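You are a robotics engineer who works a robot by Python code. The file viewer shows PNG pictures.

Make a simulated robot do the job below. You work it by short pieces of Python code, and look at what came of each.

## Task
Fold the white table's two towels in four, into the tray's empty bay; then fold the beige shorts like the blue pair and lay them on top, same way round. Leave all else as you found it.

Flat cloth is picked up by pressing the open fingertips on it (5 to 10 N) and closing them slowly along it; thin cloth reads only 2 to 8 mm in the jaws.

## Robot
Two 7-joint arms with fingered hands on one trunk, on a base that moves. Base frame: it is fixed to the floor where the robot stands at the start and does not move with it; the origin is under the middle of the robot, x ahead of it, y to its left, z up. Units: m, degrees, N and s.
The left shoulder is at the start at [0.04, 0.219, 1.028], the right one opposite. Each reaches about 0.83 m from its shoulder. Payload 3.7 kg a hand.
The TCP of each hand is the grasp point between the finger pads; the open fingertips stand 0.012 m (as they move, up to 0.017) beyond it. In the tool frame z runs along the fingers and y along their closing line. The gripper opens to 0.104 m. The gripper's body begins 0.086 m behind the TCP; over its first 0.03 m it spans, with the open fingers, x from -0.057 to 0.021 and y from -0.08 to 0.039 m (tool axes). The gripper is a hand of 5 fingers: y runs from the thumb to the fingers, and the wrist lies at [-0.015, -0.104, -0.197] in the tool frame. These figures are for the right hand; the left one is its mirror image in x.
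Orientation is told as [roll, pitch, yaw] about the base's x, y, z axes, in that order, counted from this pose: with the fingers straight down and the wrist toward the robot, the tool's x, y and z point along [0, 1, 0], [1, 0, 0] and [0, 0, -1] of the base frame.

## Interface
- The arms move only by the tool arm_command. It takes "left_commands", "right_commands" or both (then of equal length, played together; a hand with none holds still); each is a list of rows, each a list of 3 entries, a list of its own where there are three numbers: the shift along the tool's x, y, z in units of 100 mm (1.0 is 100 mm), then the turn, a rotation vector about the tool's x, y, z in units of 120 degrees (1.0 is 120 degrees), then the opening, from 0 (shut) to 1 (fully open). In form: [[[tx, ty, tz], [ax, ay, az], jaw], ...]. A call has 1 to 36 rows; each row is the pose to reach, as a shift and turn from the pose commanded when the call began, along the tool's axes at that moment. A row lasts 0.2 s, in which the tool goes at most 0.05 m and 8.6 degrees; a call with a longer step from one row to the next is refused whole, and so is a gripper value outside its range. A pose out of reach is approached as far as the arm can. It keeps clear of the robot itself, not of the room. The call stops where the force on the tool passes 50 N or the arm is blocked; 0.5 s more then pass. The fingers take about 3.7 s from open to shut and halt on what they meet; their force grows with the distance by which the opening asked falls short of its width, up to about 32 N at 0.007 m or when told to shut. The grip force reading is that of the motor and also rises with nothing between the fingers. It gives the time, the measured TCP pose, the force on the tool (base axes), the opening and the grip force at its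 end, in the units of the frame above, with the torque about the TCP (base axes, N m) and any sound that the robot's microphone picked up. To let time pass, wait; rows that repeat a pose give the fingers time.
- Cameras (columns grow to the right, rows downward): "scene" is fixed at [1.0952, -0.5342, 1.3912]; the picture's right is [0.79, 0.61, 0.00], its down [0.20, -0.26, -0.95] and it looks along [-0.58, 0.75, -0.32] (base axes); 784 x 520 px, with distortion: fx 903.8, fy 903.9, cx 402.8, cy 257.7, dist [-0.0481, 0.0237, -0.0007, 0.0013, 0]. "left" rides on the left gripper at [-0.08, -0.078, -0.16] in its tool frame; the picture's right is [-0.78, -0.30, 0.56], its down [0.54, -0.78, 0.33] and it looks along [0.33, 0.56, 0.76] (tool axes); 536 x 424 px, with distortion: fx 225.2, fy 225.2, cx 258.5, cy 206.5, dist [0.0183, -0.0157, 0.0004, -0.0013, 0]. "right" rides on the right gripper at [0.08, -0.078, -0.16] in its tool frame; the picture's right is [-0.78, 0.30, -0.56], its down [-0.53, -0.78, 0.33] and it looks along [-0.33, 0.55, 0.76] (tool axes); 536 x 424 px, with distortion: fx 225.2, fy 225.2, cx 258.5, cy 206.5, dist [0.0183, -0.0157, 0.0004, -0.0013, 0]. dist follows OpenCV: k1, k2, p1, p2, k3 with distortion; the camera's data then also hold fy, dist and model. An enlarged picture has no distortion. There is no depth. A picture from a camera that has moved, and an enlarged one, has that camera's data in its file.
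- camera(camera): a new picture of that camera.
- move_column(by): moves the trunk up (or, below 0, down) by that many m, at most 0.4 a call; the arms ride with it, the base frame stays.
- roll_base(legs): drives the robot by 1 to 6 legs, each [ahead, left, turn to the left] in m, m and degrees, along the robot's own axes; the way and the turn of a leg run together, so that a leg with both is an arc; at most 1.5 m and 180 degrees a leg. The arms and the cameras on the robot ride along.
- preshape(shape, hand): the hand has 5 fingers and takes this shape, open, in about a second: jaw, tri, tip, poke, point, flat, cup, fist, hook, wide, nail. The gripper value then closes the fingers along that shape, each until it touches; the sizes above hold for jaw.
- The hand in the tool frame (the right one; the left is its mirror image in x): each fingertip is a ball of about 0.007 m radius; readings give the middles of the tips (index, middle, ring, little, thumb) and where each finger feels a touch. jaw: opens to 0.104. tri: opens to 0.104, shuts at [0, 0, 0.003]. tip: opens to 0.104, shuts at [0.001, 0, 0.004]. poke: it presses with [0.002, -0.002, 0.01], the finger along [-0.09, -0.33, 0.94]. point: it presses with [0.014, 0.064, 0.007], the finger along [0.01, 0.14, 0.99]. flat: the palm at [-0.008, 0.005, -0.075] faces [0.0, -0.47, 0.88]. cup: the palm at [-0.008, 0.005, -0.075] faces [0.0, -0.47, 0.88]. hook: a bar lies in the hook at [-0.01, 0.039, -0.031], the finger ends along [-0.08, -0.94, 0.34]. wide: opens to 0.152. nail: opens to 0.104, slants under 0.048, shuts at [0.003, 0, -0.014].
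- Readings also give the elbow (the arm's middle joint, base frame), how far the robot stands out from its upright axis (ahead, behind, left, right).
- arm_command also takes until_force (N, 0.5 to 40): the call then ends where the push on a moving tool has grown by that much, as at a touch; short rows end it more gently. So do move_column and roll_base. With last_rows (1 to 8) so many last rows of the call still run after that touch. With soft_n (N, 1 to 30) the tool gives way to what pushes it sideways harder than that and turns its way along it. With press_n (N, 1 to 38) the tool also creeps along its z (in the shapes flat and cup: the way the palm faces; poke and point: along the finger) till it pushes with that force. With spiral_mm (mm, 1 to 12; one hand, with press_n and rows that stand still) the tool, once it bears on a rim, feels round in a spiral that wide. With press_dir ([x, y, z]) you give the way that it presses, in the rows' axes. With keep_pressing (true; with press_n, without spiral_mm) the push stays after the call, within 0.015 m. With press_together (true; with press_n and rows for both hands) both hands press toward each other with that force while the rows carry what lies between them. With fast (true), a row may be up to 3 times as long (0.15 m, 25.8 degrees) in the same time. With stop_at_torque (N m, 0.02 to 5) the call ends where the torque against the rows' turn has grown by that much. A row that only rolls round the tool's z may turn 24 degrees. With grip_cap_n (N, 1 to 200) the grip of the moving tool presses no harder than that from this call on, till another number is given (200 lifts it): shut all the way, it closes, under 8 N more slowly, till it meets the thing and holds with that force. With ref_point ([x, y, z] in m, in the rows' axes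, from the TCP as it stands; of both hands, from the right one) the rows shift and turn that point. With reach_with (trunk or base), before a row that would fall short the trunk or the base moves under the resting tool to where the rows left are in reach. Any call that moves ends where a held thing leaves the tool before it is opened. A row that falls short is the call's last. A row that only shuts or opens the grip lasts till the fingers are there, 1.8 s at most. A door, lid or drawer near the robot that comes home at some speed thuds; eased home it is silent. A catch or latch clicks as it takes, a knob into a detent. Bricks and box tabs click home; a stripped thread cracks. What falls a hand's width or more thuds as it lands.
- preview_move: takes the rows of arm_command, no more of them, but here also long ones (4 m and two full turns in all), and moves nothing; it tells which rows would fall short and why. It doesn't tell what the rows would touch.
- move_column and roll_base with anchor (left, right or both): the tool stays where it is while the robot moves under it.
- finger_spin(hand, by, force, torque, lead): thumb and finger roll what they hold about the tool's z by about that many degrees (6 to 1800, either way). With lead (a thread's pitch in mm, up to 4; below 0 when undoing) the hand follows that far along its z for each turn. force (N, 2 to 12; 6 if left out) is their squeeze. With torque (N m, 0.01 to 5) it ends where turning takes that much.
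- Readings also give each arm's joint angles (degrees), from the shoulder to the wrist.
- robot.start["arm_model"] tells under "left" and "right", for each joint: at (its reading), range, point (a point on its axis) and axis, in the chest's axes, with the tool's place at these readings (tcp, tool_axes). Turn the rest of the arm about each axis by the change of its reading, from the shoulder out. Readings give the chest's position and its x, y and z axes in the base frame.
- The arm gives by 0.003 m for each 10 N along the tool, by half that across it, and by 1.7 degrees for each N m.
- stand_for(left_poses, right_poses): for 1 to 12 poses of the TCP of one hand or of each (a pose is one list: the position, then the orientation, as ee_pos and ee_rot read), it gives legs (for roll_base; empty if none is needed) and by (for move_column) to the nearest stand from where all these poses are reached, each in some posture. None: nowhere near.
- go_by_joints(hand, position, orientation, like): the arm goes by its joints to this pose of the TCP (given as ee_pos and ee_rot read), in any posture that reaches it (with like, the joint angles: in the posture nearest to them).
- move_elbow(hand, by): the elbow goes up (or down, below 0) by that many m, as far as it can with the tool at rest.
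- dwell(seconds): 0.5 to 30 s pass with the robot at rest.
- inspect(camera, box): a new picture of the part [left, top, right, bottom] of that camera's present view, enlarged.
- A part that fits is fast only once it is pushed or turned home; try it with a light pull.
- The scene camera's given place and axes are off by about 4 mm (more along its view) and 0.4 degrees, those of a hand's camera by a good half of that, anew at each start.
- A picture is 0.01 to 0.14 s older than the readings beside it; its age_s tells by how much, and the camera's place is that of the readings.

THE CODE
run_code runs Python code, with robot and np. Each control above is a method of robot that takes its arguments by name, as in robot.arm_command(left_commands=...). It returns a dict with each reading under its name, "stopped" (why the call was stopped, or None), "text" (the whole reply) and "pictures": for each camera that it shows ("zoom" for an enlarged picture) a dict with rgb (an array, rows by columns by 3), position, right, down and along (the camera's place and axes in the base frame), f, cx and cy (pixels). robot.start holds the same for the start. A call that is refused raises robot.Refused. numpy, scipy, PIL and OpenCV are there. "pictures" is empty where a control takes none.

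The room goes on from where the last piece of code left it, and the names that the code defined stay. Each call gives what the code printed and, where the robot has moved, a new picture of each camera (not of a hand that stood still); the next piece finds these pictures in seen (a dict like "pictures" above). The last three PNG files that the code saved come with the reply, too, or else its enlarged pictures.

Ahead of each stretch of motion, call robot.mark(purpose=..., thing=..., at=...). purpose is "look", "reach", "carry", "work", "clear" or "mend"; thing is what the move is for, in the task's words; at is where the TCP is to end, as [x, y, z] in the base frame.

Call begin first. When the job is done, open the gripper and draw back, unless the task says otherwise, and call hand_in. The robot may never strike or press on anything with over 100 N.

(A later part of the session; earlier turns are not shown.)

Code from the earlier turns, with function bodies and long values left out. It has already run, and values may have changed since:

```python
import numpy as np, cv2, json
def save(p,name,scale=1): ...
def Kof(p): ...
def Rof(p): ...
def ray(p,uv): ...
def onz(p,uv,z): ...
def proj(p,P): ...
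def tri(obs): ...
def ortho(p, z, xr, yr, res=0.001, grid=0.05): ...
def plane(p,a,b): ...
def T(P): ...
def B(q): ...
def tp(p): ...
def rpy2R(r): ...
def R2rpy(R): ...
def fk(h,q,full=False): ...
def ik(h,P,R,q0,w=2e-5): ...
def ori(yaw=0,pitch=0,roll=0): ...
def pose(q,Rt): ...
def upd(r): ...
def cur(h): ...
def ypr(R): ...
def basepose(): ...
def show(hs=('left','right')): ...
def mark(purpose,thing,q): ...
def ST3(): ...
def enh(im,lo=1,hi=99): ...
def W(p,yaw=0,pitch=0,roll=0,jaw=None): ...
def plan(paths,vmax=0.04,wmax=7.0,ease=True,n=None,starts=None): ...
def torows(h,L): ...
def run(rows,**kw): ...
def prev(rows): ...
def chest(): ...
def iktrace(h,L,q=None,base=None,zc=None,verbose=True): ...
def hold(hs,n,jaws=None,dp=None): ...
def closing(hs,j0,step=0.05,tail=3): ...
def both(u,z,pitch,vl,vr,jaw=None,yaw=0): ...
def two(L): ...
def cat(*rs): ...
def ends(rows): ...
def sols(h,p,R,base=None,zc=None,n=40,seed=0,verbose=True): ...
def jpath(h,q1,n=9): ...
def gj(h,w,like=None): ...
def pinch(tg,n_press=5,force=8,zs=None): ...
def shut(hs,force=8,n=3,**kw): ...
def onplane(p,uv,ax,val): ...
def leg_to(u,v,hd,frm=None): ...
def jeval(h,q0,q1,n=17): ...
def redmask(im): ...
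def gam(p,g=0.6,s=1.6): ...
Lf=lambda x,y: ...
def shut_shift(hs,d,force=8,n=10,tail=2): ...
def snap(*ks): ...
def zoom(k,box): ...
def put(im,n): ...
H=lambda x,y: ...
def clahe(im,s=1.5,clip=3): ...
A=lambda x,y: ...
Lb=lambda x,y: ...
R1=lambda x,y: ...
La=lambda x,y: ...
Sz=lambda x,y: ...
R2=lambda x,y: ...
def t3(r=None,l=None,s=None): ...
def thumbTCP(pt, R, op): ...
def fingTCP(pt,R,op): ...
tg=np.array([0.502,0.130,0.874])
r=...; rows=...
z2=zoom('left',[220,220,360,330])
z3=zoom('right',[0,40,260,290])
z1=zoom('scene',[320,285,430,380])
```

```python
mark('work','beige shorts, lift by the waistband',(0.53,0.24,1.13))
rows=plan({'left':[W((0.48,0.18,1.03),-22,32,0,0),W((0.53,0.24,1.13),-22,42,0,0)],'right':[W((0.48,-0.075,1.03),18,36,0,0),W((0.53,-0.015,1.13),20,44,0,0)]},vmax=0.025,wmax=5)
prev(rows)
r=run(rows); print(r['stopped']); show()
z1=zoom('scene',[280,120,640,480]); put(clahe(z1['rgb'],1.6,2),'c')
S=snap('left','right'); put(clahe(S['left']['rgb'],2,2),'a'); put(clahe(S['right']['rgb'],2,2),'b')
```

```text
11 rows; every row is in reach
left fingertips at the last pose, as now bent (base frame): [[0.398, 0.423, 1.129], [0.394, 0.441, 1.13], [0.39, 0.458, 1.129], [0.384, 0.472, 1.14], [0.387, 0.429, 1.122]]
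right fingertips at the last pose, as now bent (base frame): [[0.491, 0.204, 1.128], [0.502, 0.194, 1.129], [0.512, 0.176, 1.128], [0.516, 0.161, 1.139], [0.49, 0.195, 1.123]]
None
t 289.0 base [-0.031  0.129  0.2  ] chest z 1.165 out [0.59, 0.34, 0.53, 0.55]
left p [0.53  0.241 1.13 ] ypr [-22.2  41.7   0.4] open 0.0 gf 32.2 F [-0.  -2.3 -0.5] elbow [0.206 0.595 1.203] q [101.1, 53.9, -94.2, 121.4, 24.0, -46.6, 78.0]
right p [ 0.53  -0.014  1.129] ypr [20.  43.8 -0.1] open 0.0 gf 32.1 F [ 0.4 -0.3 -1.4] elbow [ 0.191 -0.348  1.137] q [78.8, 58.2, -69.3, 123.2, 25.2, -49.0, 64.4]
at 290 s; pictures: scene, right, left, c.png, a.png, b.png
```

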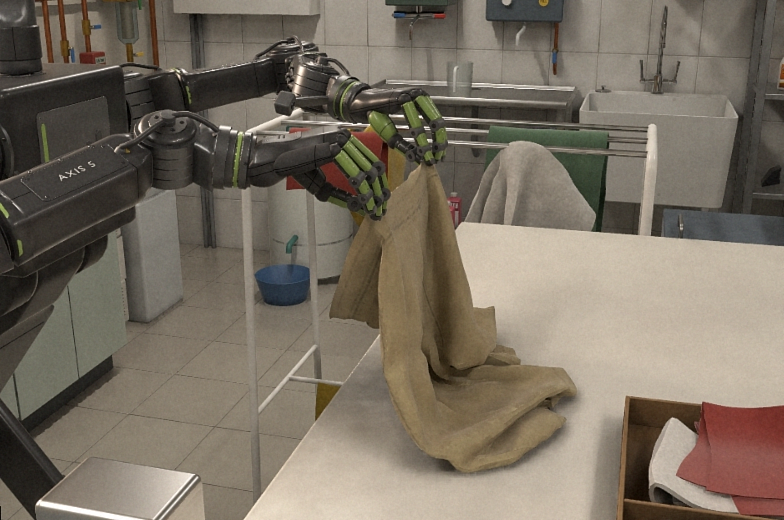

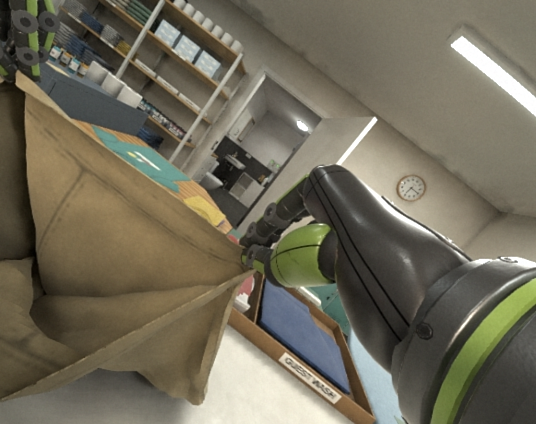

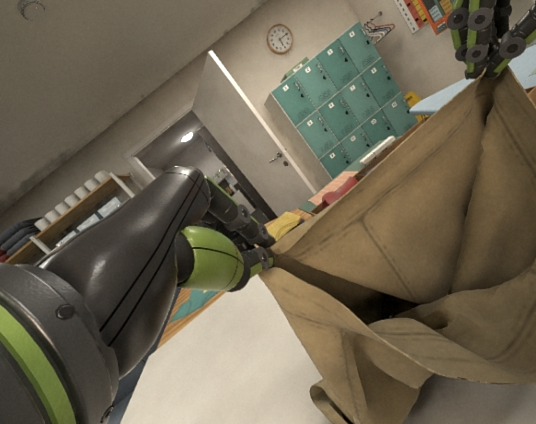

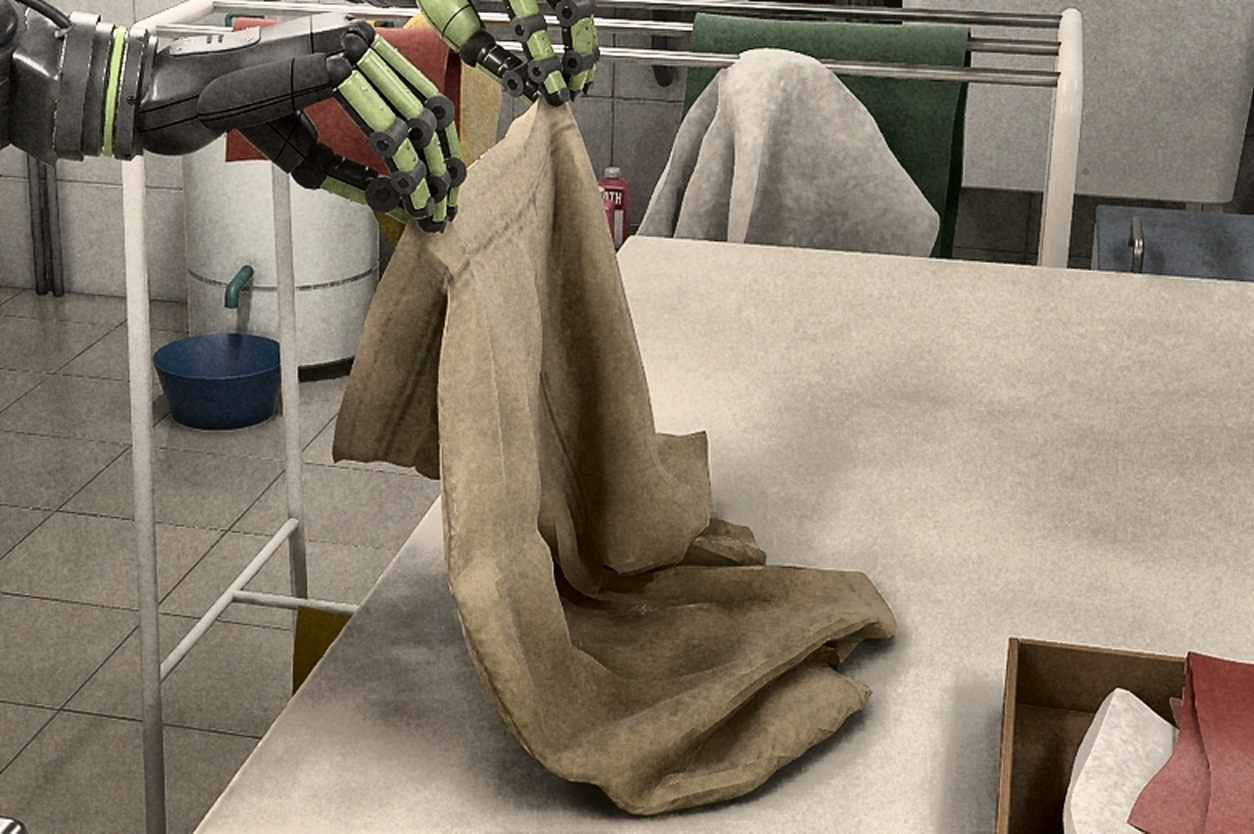

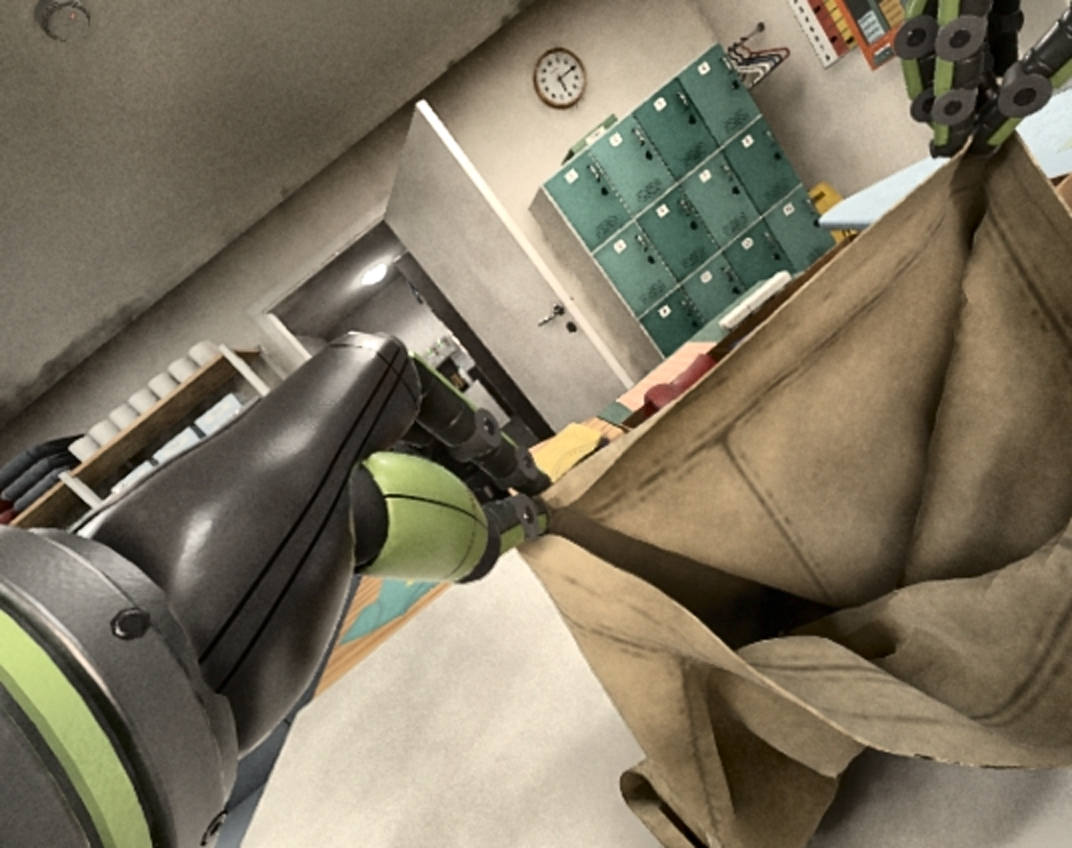

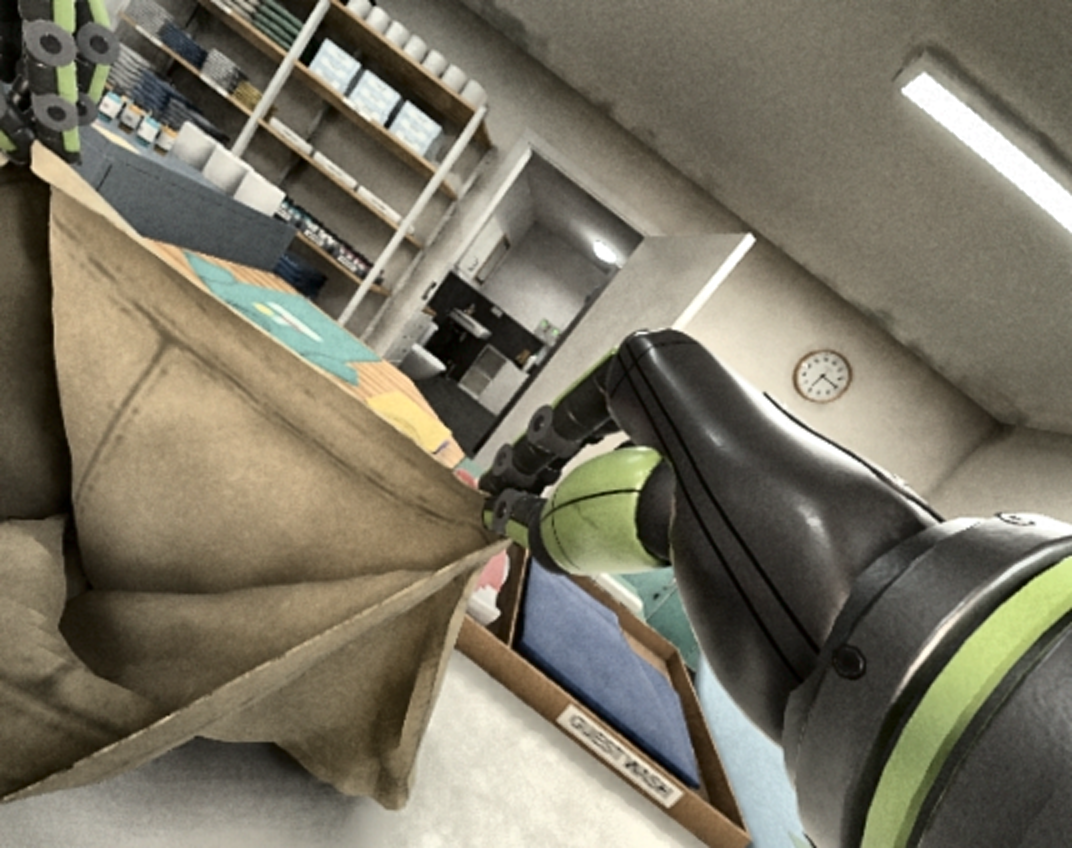

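```python
z2=zoom('left',[270,250,470,424]); z1=zoom('scene',[320,150,450,340]); z3=zoom('right',[0,230,180,424])
put(clahe(gam(z2,0.7,1),2,3),'a'); put(clahe(z1['rgb'],1.5,3),'b'); put(clahe(z3['rgb'],1.5,3),'c')
```

```text
at 290 s; pictures: a.png, b.png, c.png
```

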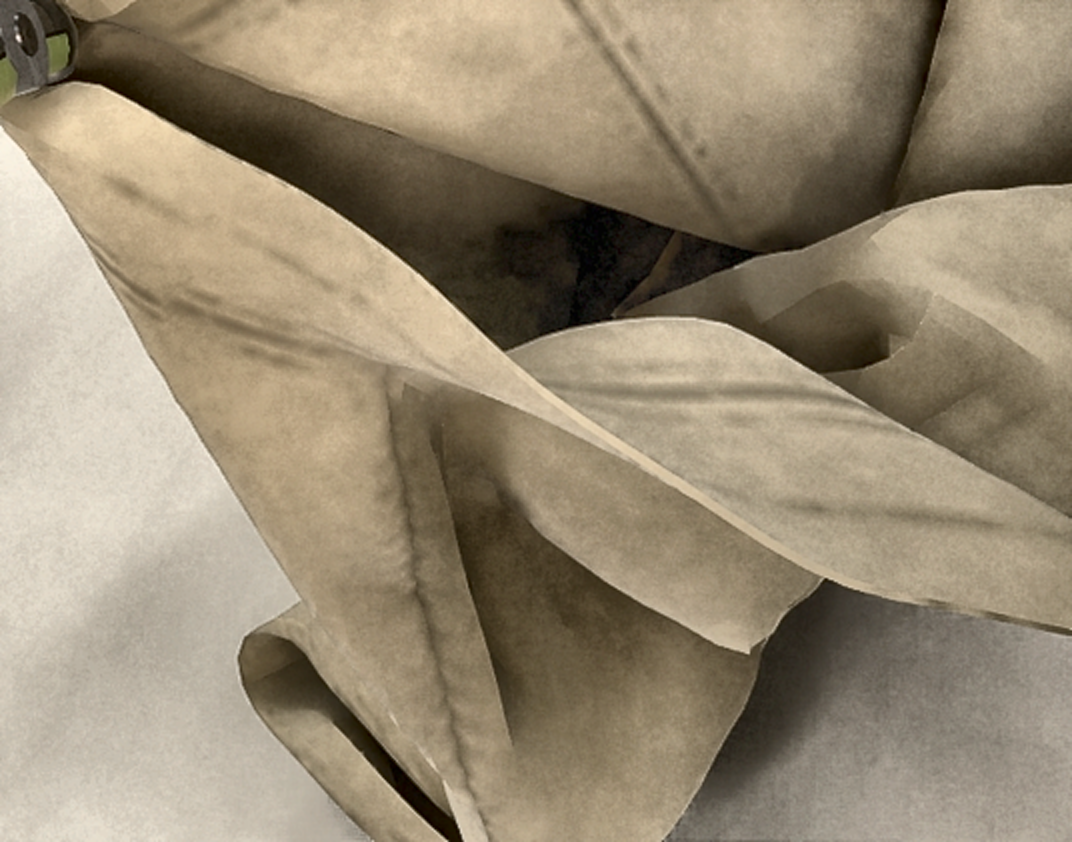

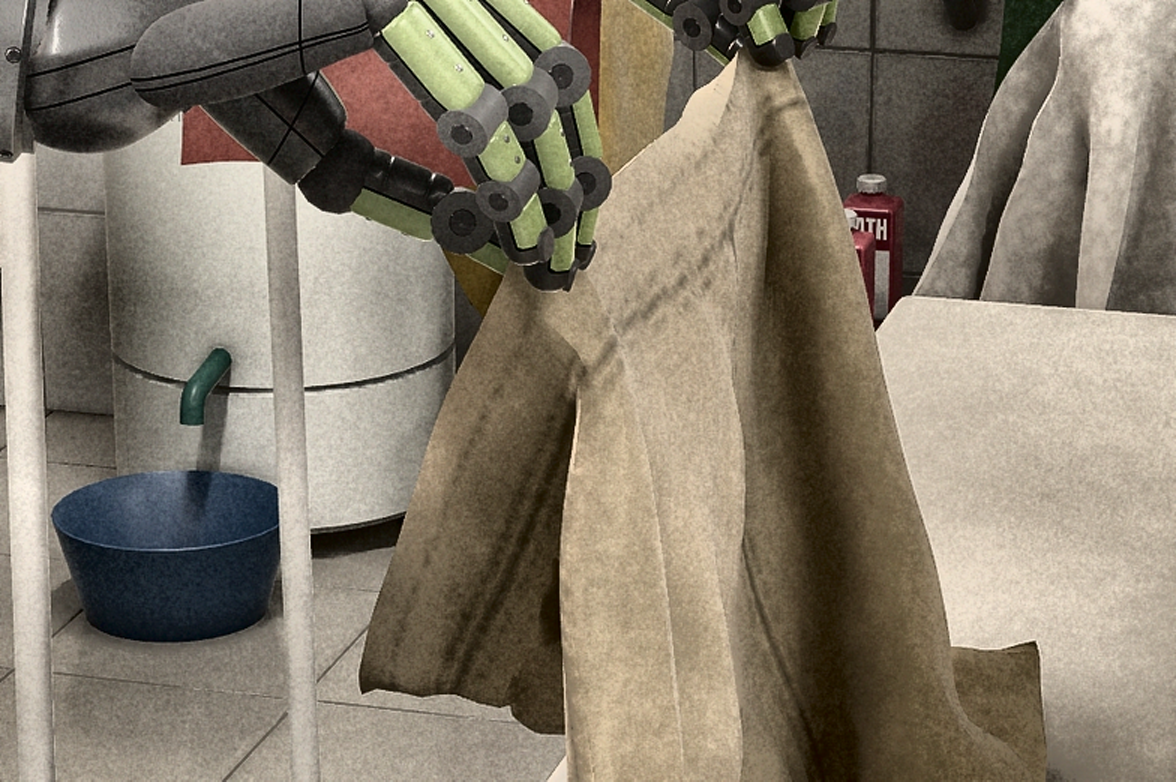

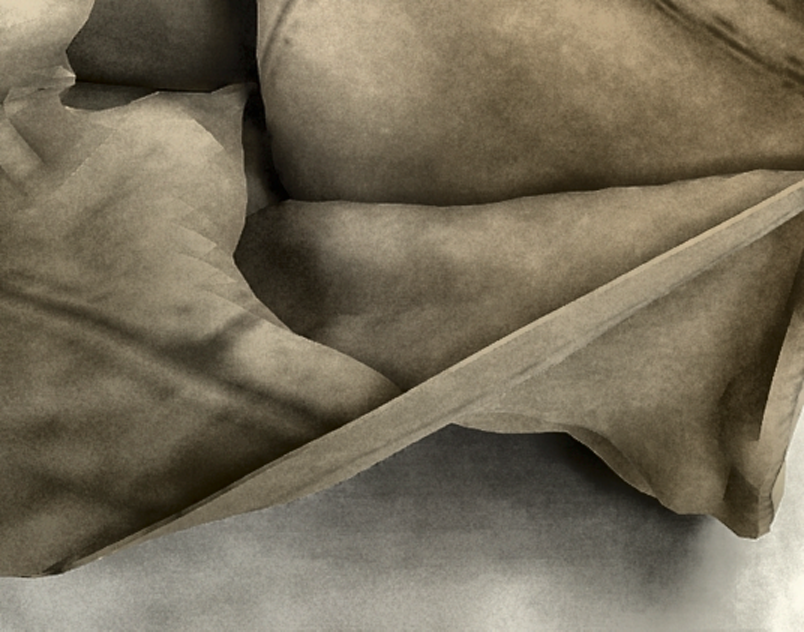

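```python
mark('carry','beige shorts, to hang free before the clear part of the table',(0.37,0.54,1.13))
r=upd(robot.roll_base(legs=[leg_to(-0.19,0.43,0)])); print(r['stopped']); show()
r=upd(robot.dwell(seconds=0.8))
z1=zoom('scene',[100,80,520,440]); put(clahe(z1['rgb'],1.5,2),'c')
S=snap('left','right'); put(clahe(S['left']['rgb'],2,2),'a'); put(clahe(S['right']['rgb'],2,2),'b')
```

```text
None
t 292.8 base [-0.189  0.433 -0.1  ] chest z 1.165 out [0.59, 0.34, 0.53, 0.55]
left p [0.373 0.542 1.129] ypr [-22.4  41.8   0.4] open 0.0 gf 31.4 F [ 0.5 -2.5 -0.4] elbow [0.052 0.897 1.203] q [101.0, 53.9, -94.2, 121.5, 23.9, -46.6, 78.1]
right p [0.372 0.287 1.13 ] ypr [19.7 43.8 -0.1] open 0.0 gf 31.4 F [ 0.3 -0.3 -1.2] elbow [ 0.03  -0.046  1.137] q [78.9, 58.3, -69.3, 123.1, 25.2, -49.0, 64.4]
at 294 s; pictures: scene, right, left, c.png, a.png, b.png
```

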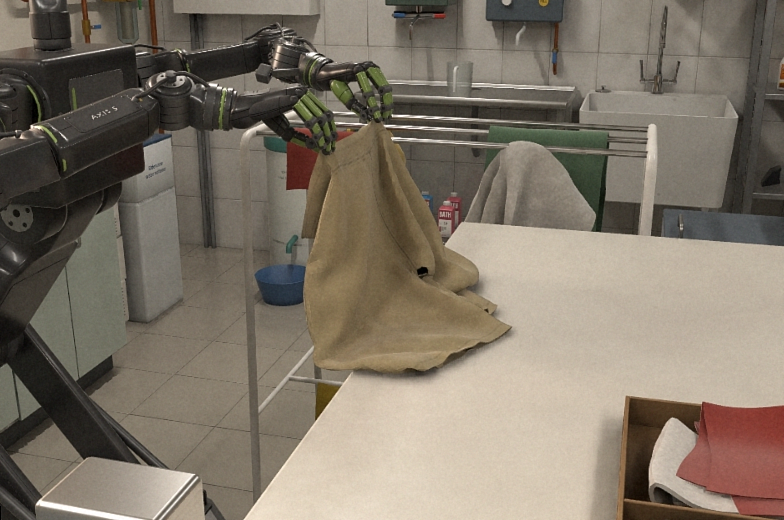

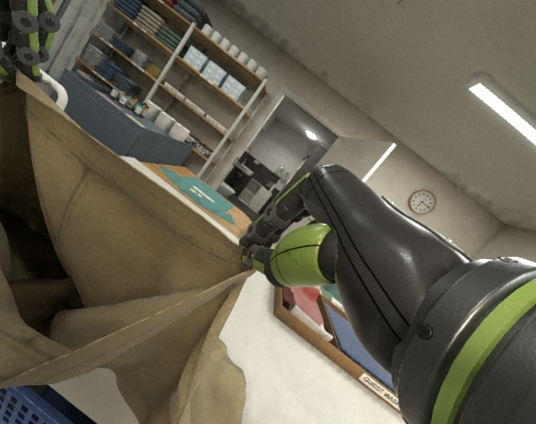

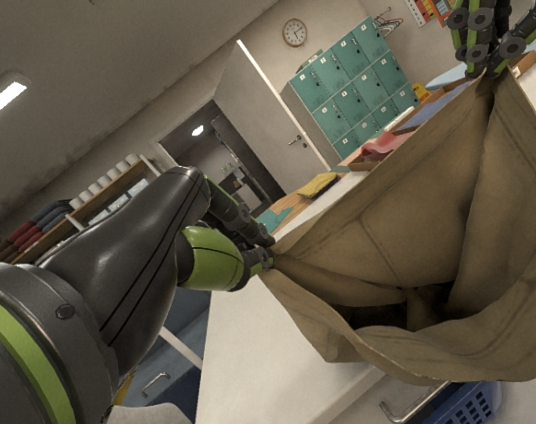

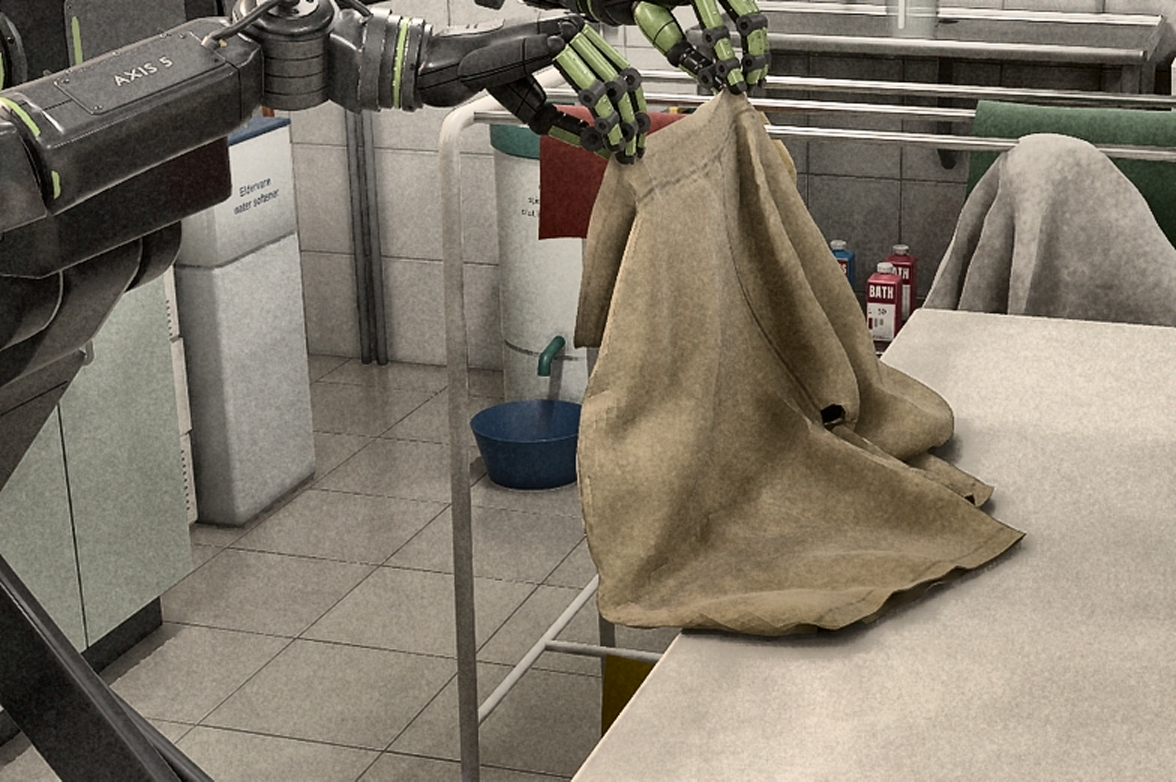

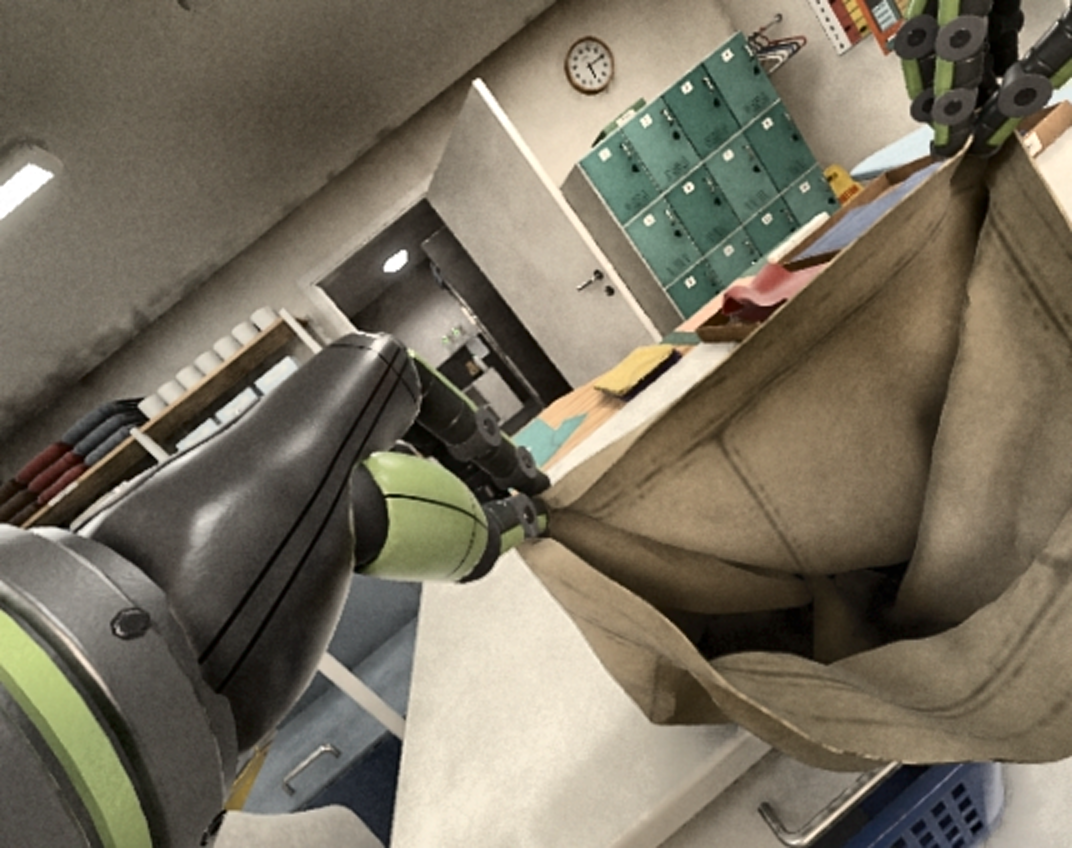

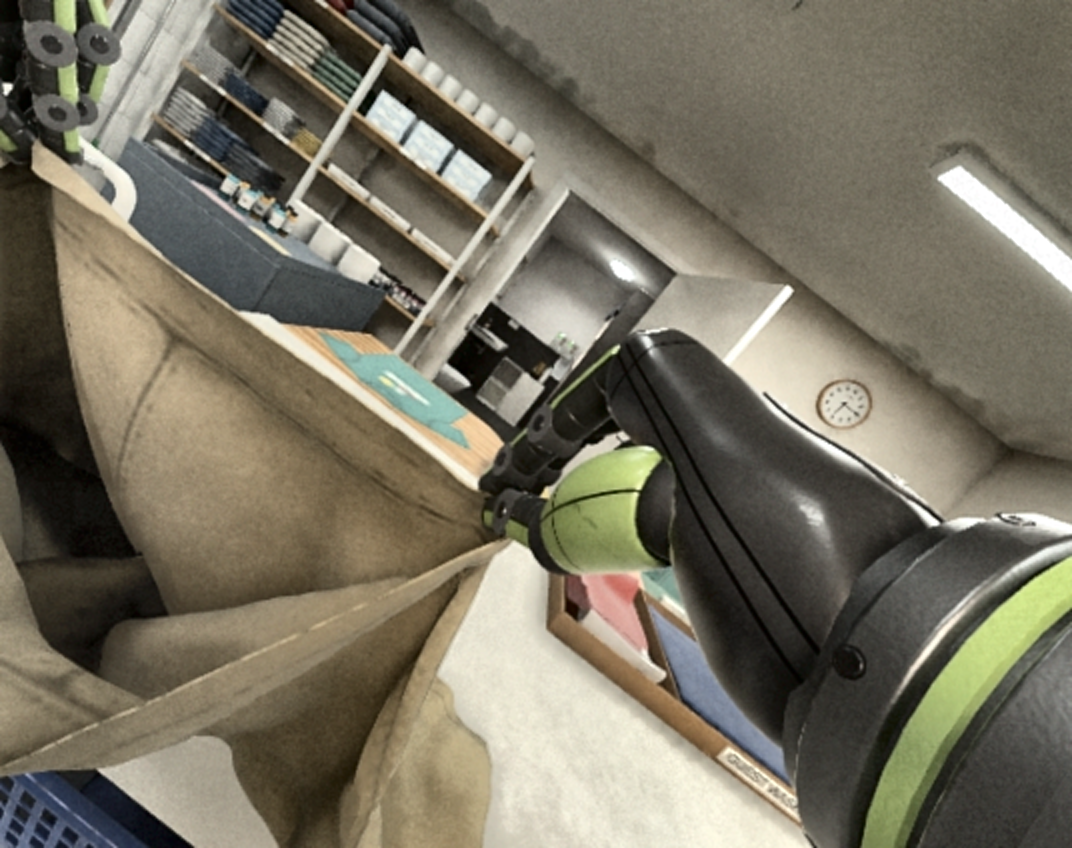

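```python
mark('work','beige shorts, let the legs hang free',(0.355,0.542,1.29))
rows=plan({'left':[W((0.355,0.542,1.29),-22,55,0,0)],'right':[W((0.355,0.287,1.29),20,55,0,0)]},vmax=0.025,wmax=5)
prev(rows)
for h in rows: iktrace(h,rows[h][-1:])
r=run(rows); print(r['stopped']); r=upd(robot.dwell(seconds=1.0)); show()
z1=zoom('scene',[150,0,520,400]); put(clahe(z1['rgb'],1.7,2),'c')
```

```text
8 rows; every row is in reach
left fingertips at the last pose, as now bent (base frame): [[0.118, 0.631, 1.291], [0.114, 0.649, 1.291], [0.11, 0.666, 1.29], [0.101, 0.68, 1.299], [0.11, 0.637, 1.283]]
right fingertips at the last pose, as now bent (base frame): [[0.211, 0.412, 1.29], [0.222, 0.402, 1.291], [0.232, 0.384, 1.289], [0.235, 0.367, 1.299], [0.212, 0.403, 1.283]]
left [0.355 0.542 1.29 ] [-22.  55.  -0.] err 0.000 [114.  55. -87. 121.  32. -48.  75.] elb [0.04 0.9  1.25]
right [0.355 0.287 1.29 ] [20. 55.  0.] err 0.000 [ 94.  56. -62. 121.  37. -53.  60.] elb [ 0.04 -0.04  1.19]
None
t 297.5 base [-0.189  0.433 -0.1  ] chest z 1.1628 out [0.57, 0.34, 0.53, 0.55]
left p [0.355 0.543 1.29 ] ypr [-22.4  54.8   0.4] open 0.0 gf 32.2 F [-0.4 -2.2 -0.8] elbow [0.035 0.898 1.246] q [113.9, 54.3, -85.8, 120.2, 33.5, -48.0, 74.1]
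right p [0.355 0.288 1.29 ] ypr [20.1 54.8 -0.1] open 0.0 gf 31.9 F [ 0.7 -0.7 -2.4] elbow [ 0.039 -0.04   1.189] q [94.8, 56.4, -62.5, 120.6, 38.0, -52.8, 59.2]
at 298 s; pictures: scene, right, left, c.png
```

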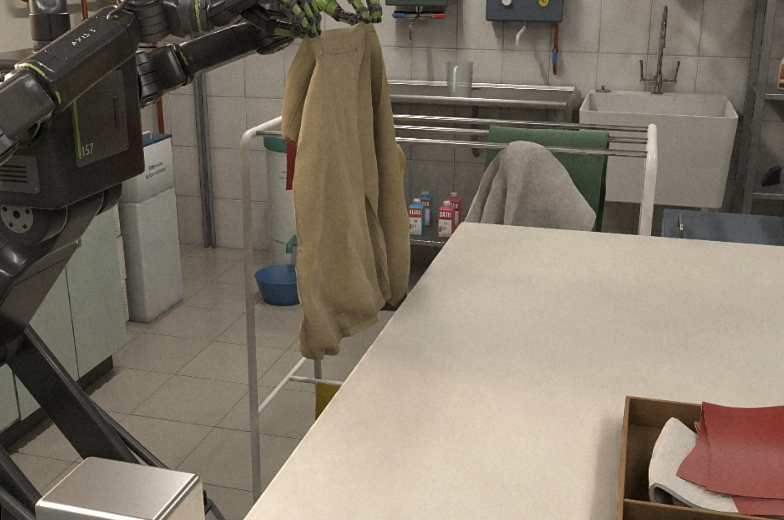

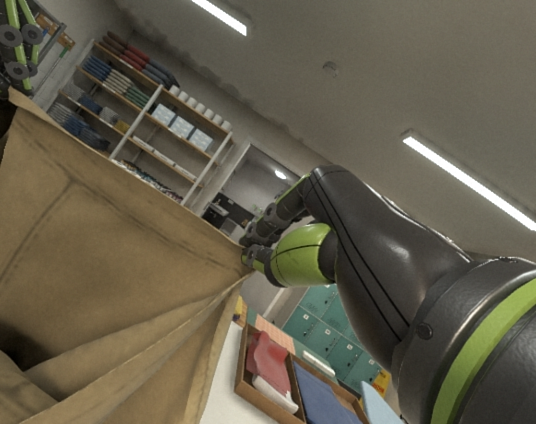

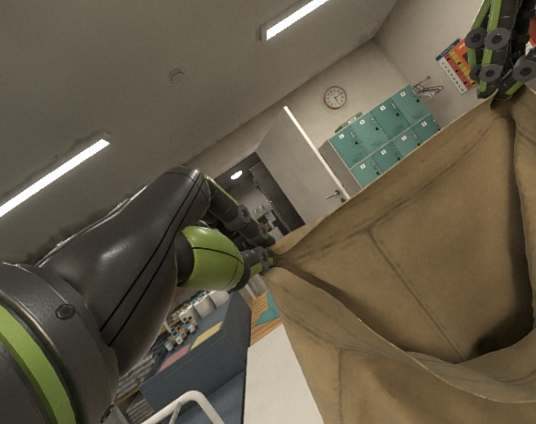

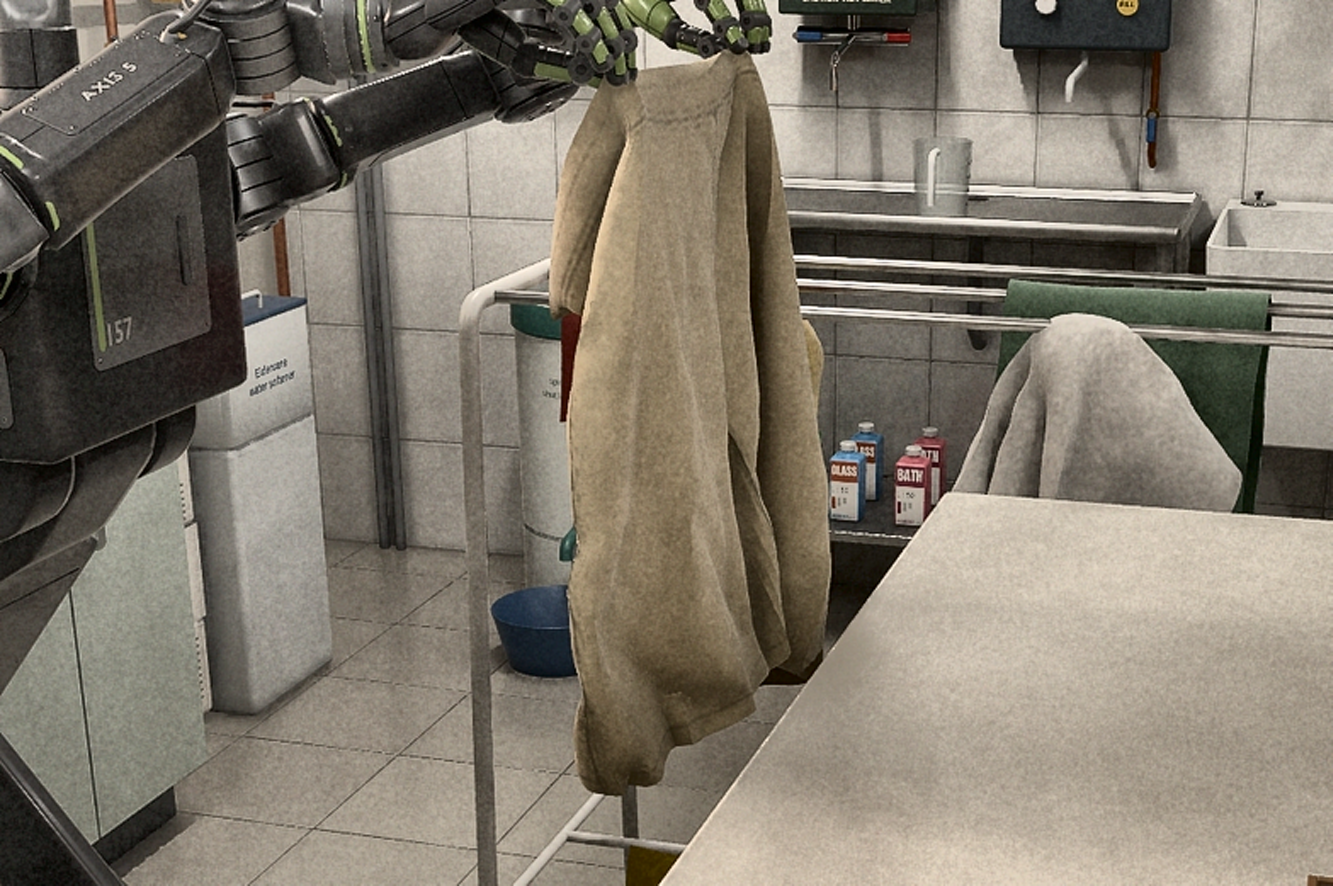

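```python
mark('work','beige shorts, lay them over the table edge',(0.83,0.542,0.885))
rows=plan({'left':[W((0.365,0.542,1.13),-22,45,0,0),W((0.41,0.542,0.99),-22,38,0,0),W((0.52,0.542,0.925),-22,32,0,0)],
           'right':[W((0.365,0.287,1.13),20,45,0,0),W((0.41,0.287,0.99),20,38,0,0),W((0.52,0.287,0.925),20,32,0,0)]},vmax=0.035,wmax=5)
pv=prev(rows)
for h in rows: iktrace(h,rows[h][-1:])
if 'every row is in reach' in pv['text']:
    r=run(rows); print(r['stopped']); show()
    z1=zoom('scene',[200,150,560,480]); put(clahe(z1['rgb'],1.5,2),'c')
    if not r['stopped']:
        r=upd(robot.roll_base(legs=[leg_to(0.12,0.433,0)])); print(r['stopped']); show()
        z1=zoom('scene',[280,180,720,440]); put(clahe(z1['rgb'],1.6,2),'b')
```

```text
15 rows; every row is in reach
left fingertips at the last pose, as now bent (base frame): [[0.271, 0.695, 0.924], [0.268, 0.713, 0.926], [0.263, 0.729, 0.926], [0.259, 0.744, 0.937], [0.261, 0.7, 0.92]]
right fingertips at the last pose, as now bent (base frame): [[0.364, 0.478, 0.924], [0.375, 0.467, 0.925], [0.385, 0.449, 0.925], [0.39, 0.436, 0.937], [0.362, 0.467, 0.92]]
left [0.52  0.542 0.925] [-22.  32.   0.] err 0.000 [ 78.  33. -95.  75.  18. -21.  72.] elb [0.12 0.81 1.11]
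right [0.52  0.287 0.925] [20. 32. -0.] err 0.000 [ 69.  36. -78.  76.  27. -24.  51.] elb [0.1  0.04 1.07]
None
t 301.4 base [-0.189  0.433 -0.1  ] chest z 1.1646 out [0.74, 0.34, 0.44, 0.46]
left p [0.52  0.539 0.926] ypr [-21.9  32.4  -0.2] open 0.0 gf 31.9 F [-1.6 -2.8 -1. ] elbow [0.127 0.805 1.124] q [82.2, 32.5, -101.4, 75.1, 11.1, -20.9, 83.5]
right p [0.521 0.287 0.927] ypr [20.3 32.4  0. ] open 0.0 gf 32.1 F [-0.6  0.1 -1.6] elbow [0.103 0.04  1.085] q [71.9, 36.8, -83.7, 75.6, 23.8, -21.8, 57.9]
None
t 305.1 base [ 0.13   0.431 -0.2  ] chest z 1.1647 out [0.74, 0.34, 0.44, 0.46]
left p [0.839 0.539 0.925] ypr [-21.8  32.2  -0.2] open 0.0 gf 32.1 F [-0.6 -2.1 -0.2] elbow [0.445 0.805 1.125] q [82.4, 32.3, -101.7, 74.9, 11.6, -20.9, 83.3]
right p [0.839 0.287 0.926] ypr [20.3 32.4  0. ] open 0.0 gf 32.0 F [-0.4  0.7 -1.1] elbow [0.421 0.04  1.084] q [71.8, 36.7, -83.6, 75.6, 23.6, -21.9, 58.0]
at 305 s; pictures: scene, right, left, c.png, b.png
```

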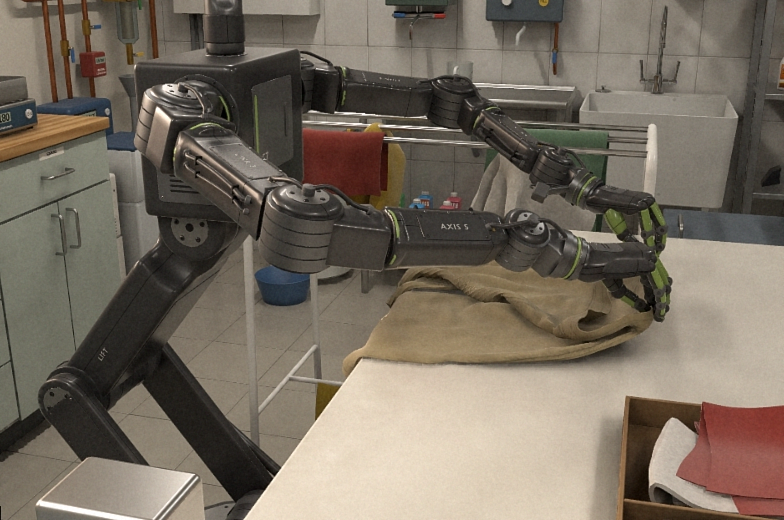

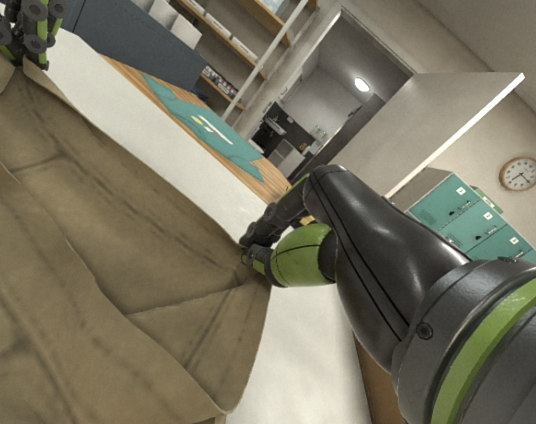

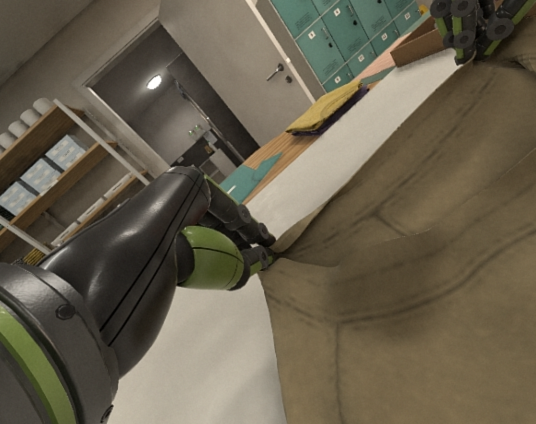

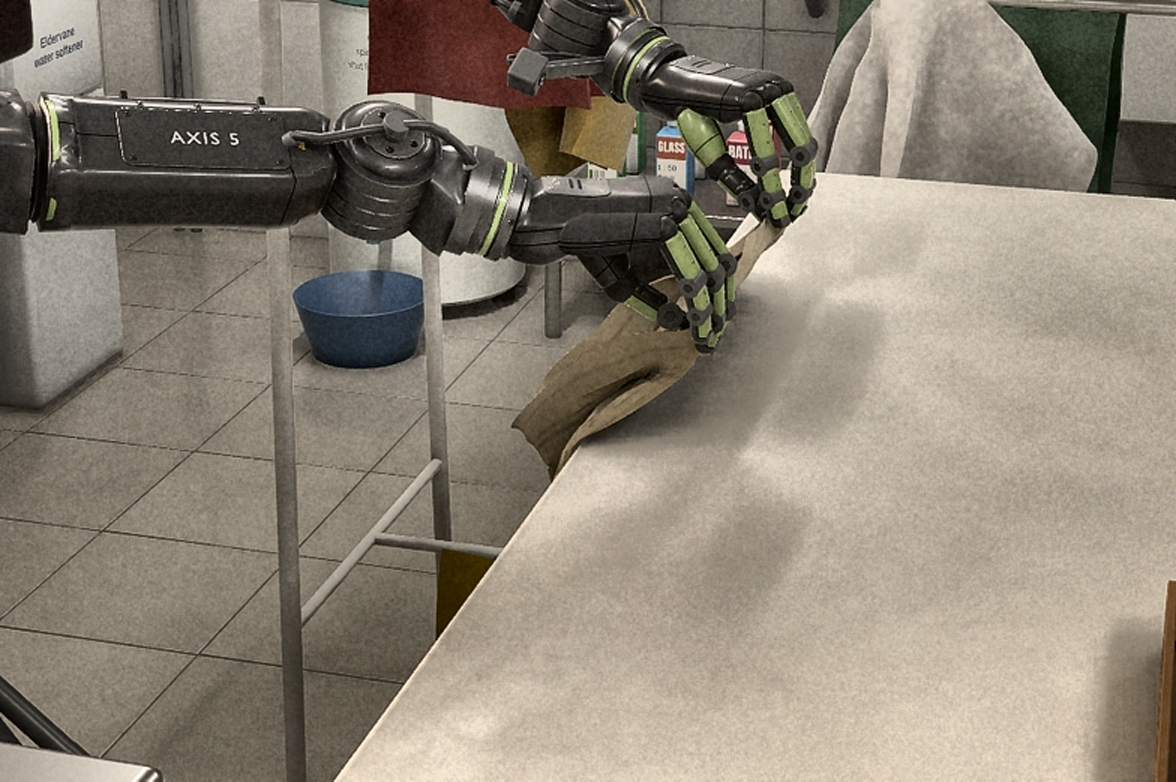

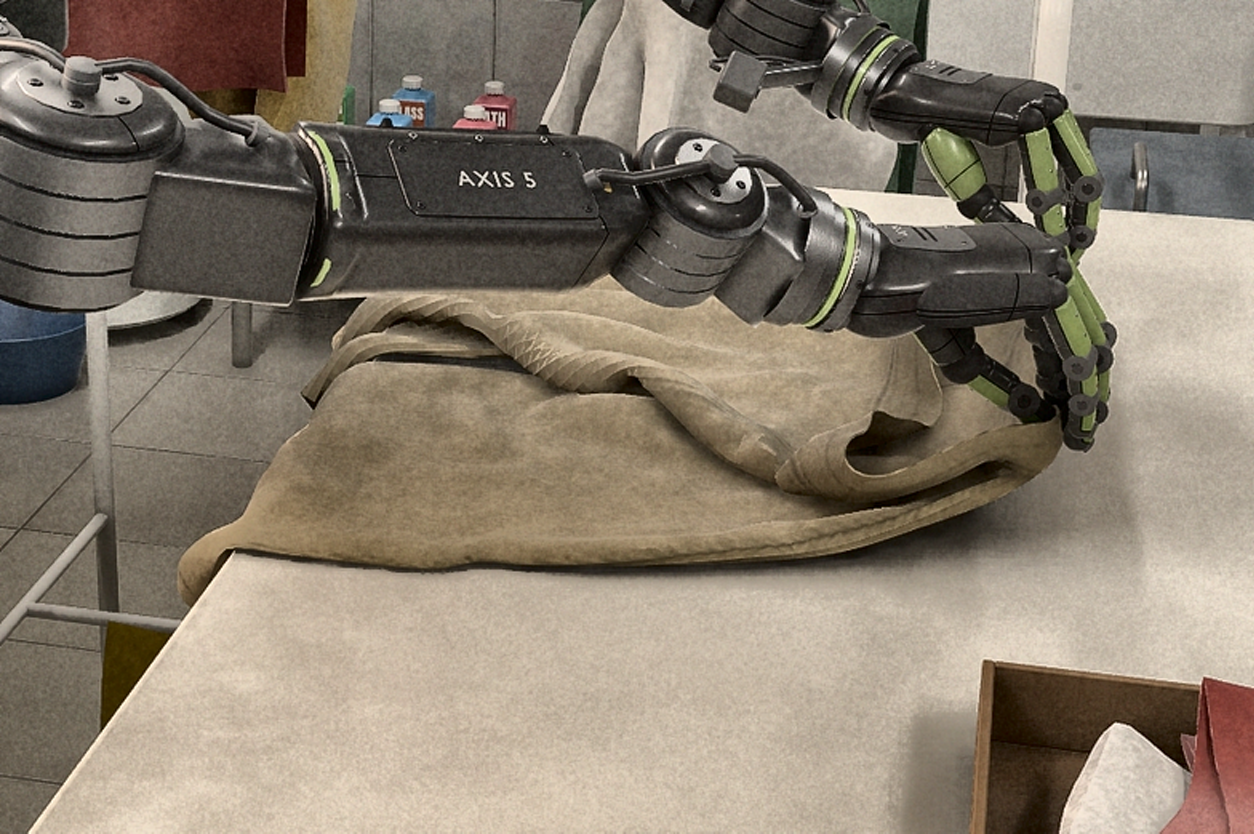

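```python
mark('mend','beige shorts, set down the left pinch that caught one panel only',(0.852,0.54,0.882))
rows=plan({'left':[W((0.852,0.54,0.882),-22,30,0,0)],'right':[W((0.848,0.287,0.90),20,31,0,0)]},vmax=0.015)
r=run(rows); r=run(hold(('left',),1,jaws=[0.3])); show()
mark('mend','beige shorts, regrip at the left side seam',(0.80,0.56,0.96))
rows=plan({'left':[W((0.862,0.538,0.91),-22,28,0,0.3),W((0.845,0.545,0.955),-20,20,0,0.3),W((0.80,0.56,0.965),-15,12,0,0.3)]},vmax=0.025)
r=run(rows); print(r['stopped']); show()
S=snap(); put(np.hstack([ortho(S['left'],0.87,(0.55,0.95),(0.2,0.68),0.0007),ortho(S['right'],0.87,(0.55,0.95),(0.2,0.68),0.0007)]),'c')
z2=zoom('left',[220,170,480,400]); put(clahe(z2['rgb'],1.8,3),'a')
```

```text
t 307.9 base [ 0.13   0.431 -0.2  ] chest z 1.165 out [0.77, 0.34, 0.42, 0.45]
left p [0.852 0.54  0.885] ypr [-21.9  30.1  -0. ] open 0.037 gf 0.0 F [ 0.9 -2.1  4.3] elbow [0.452 0.783 1.105] q [78.8, 27.8, -101.9, 65.3, 11.9, -16.3, 82.2]
right p [0.848 0.287 0.901] ypr [20.1 31.  -0.1] open 0.0 gf 31.7 F [-0.1  0.2 -1.1] elbow [0.428 0.053 1.077] q [70.7, 33.9, -84.7, 69.9, 24.5, -19.4, 56.8]
None
t 309.7 base [ 0.13   0.431 -0.2  ] chest z 1.1656 out [0.75, 0.34, 0.41, 0.45]
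left p [0.8   0.56  0.962] ypr [-15.2  12.    0. ] open 0.0321 gf 0.1 F [-0.6 -0.2  0.7] elbow [0.449 0.768 1.264] q [111.9, 24.2, -134.2, 79.3, 68.6, -24.1, 64.9]
right p [0.848 0.287 0.9  ] ypr [20.1 30.9 -0.2] open 0.0 gf 32.6 F [ 0.  -1.  -1.1] elbow [0.427 0.054 1.077] q [70.6, 33.9, -84.7, 69.8, 24.3, -19.3, 56.8]
at 310 s; pictures: scene, right, left, c.png, a.png
```

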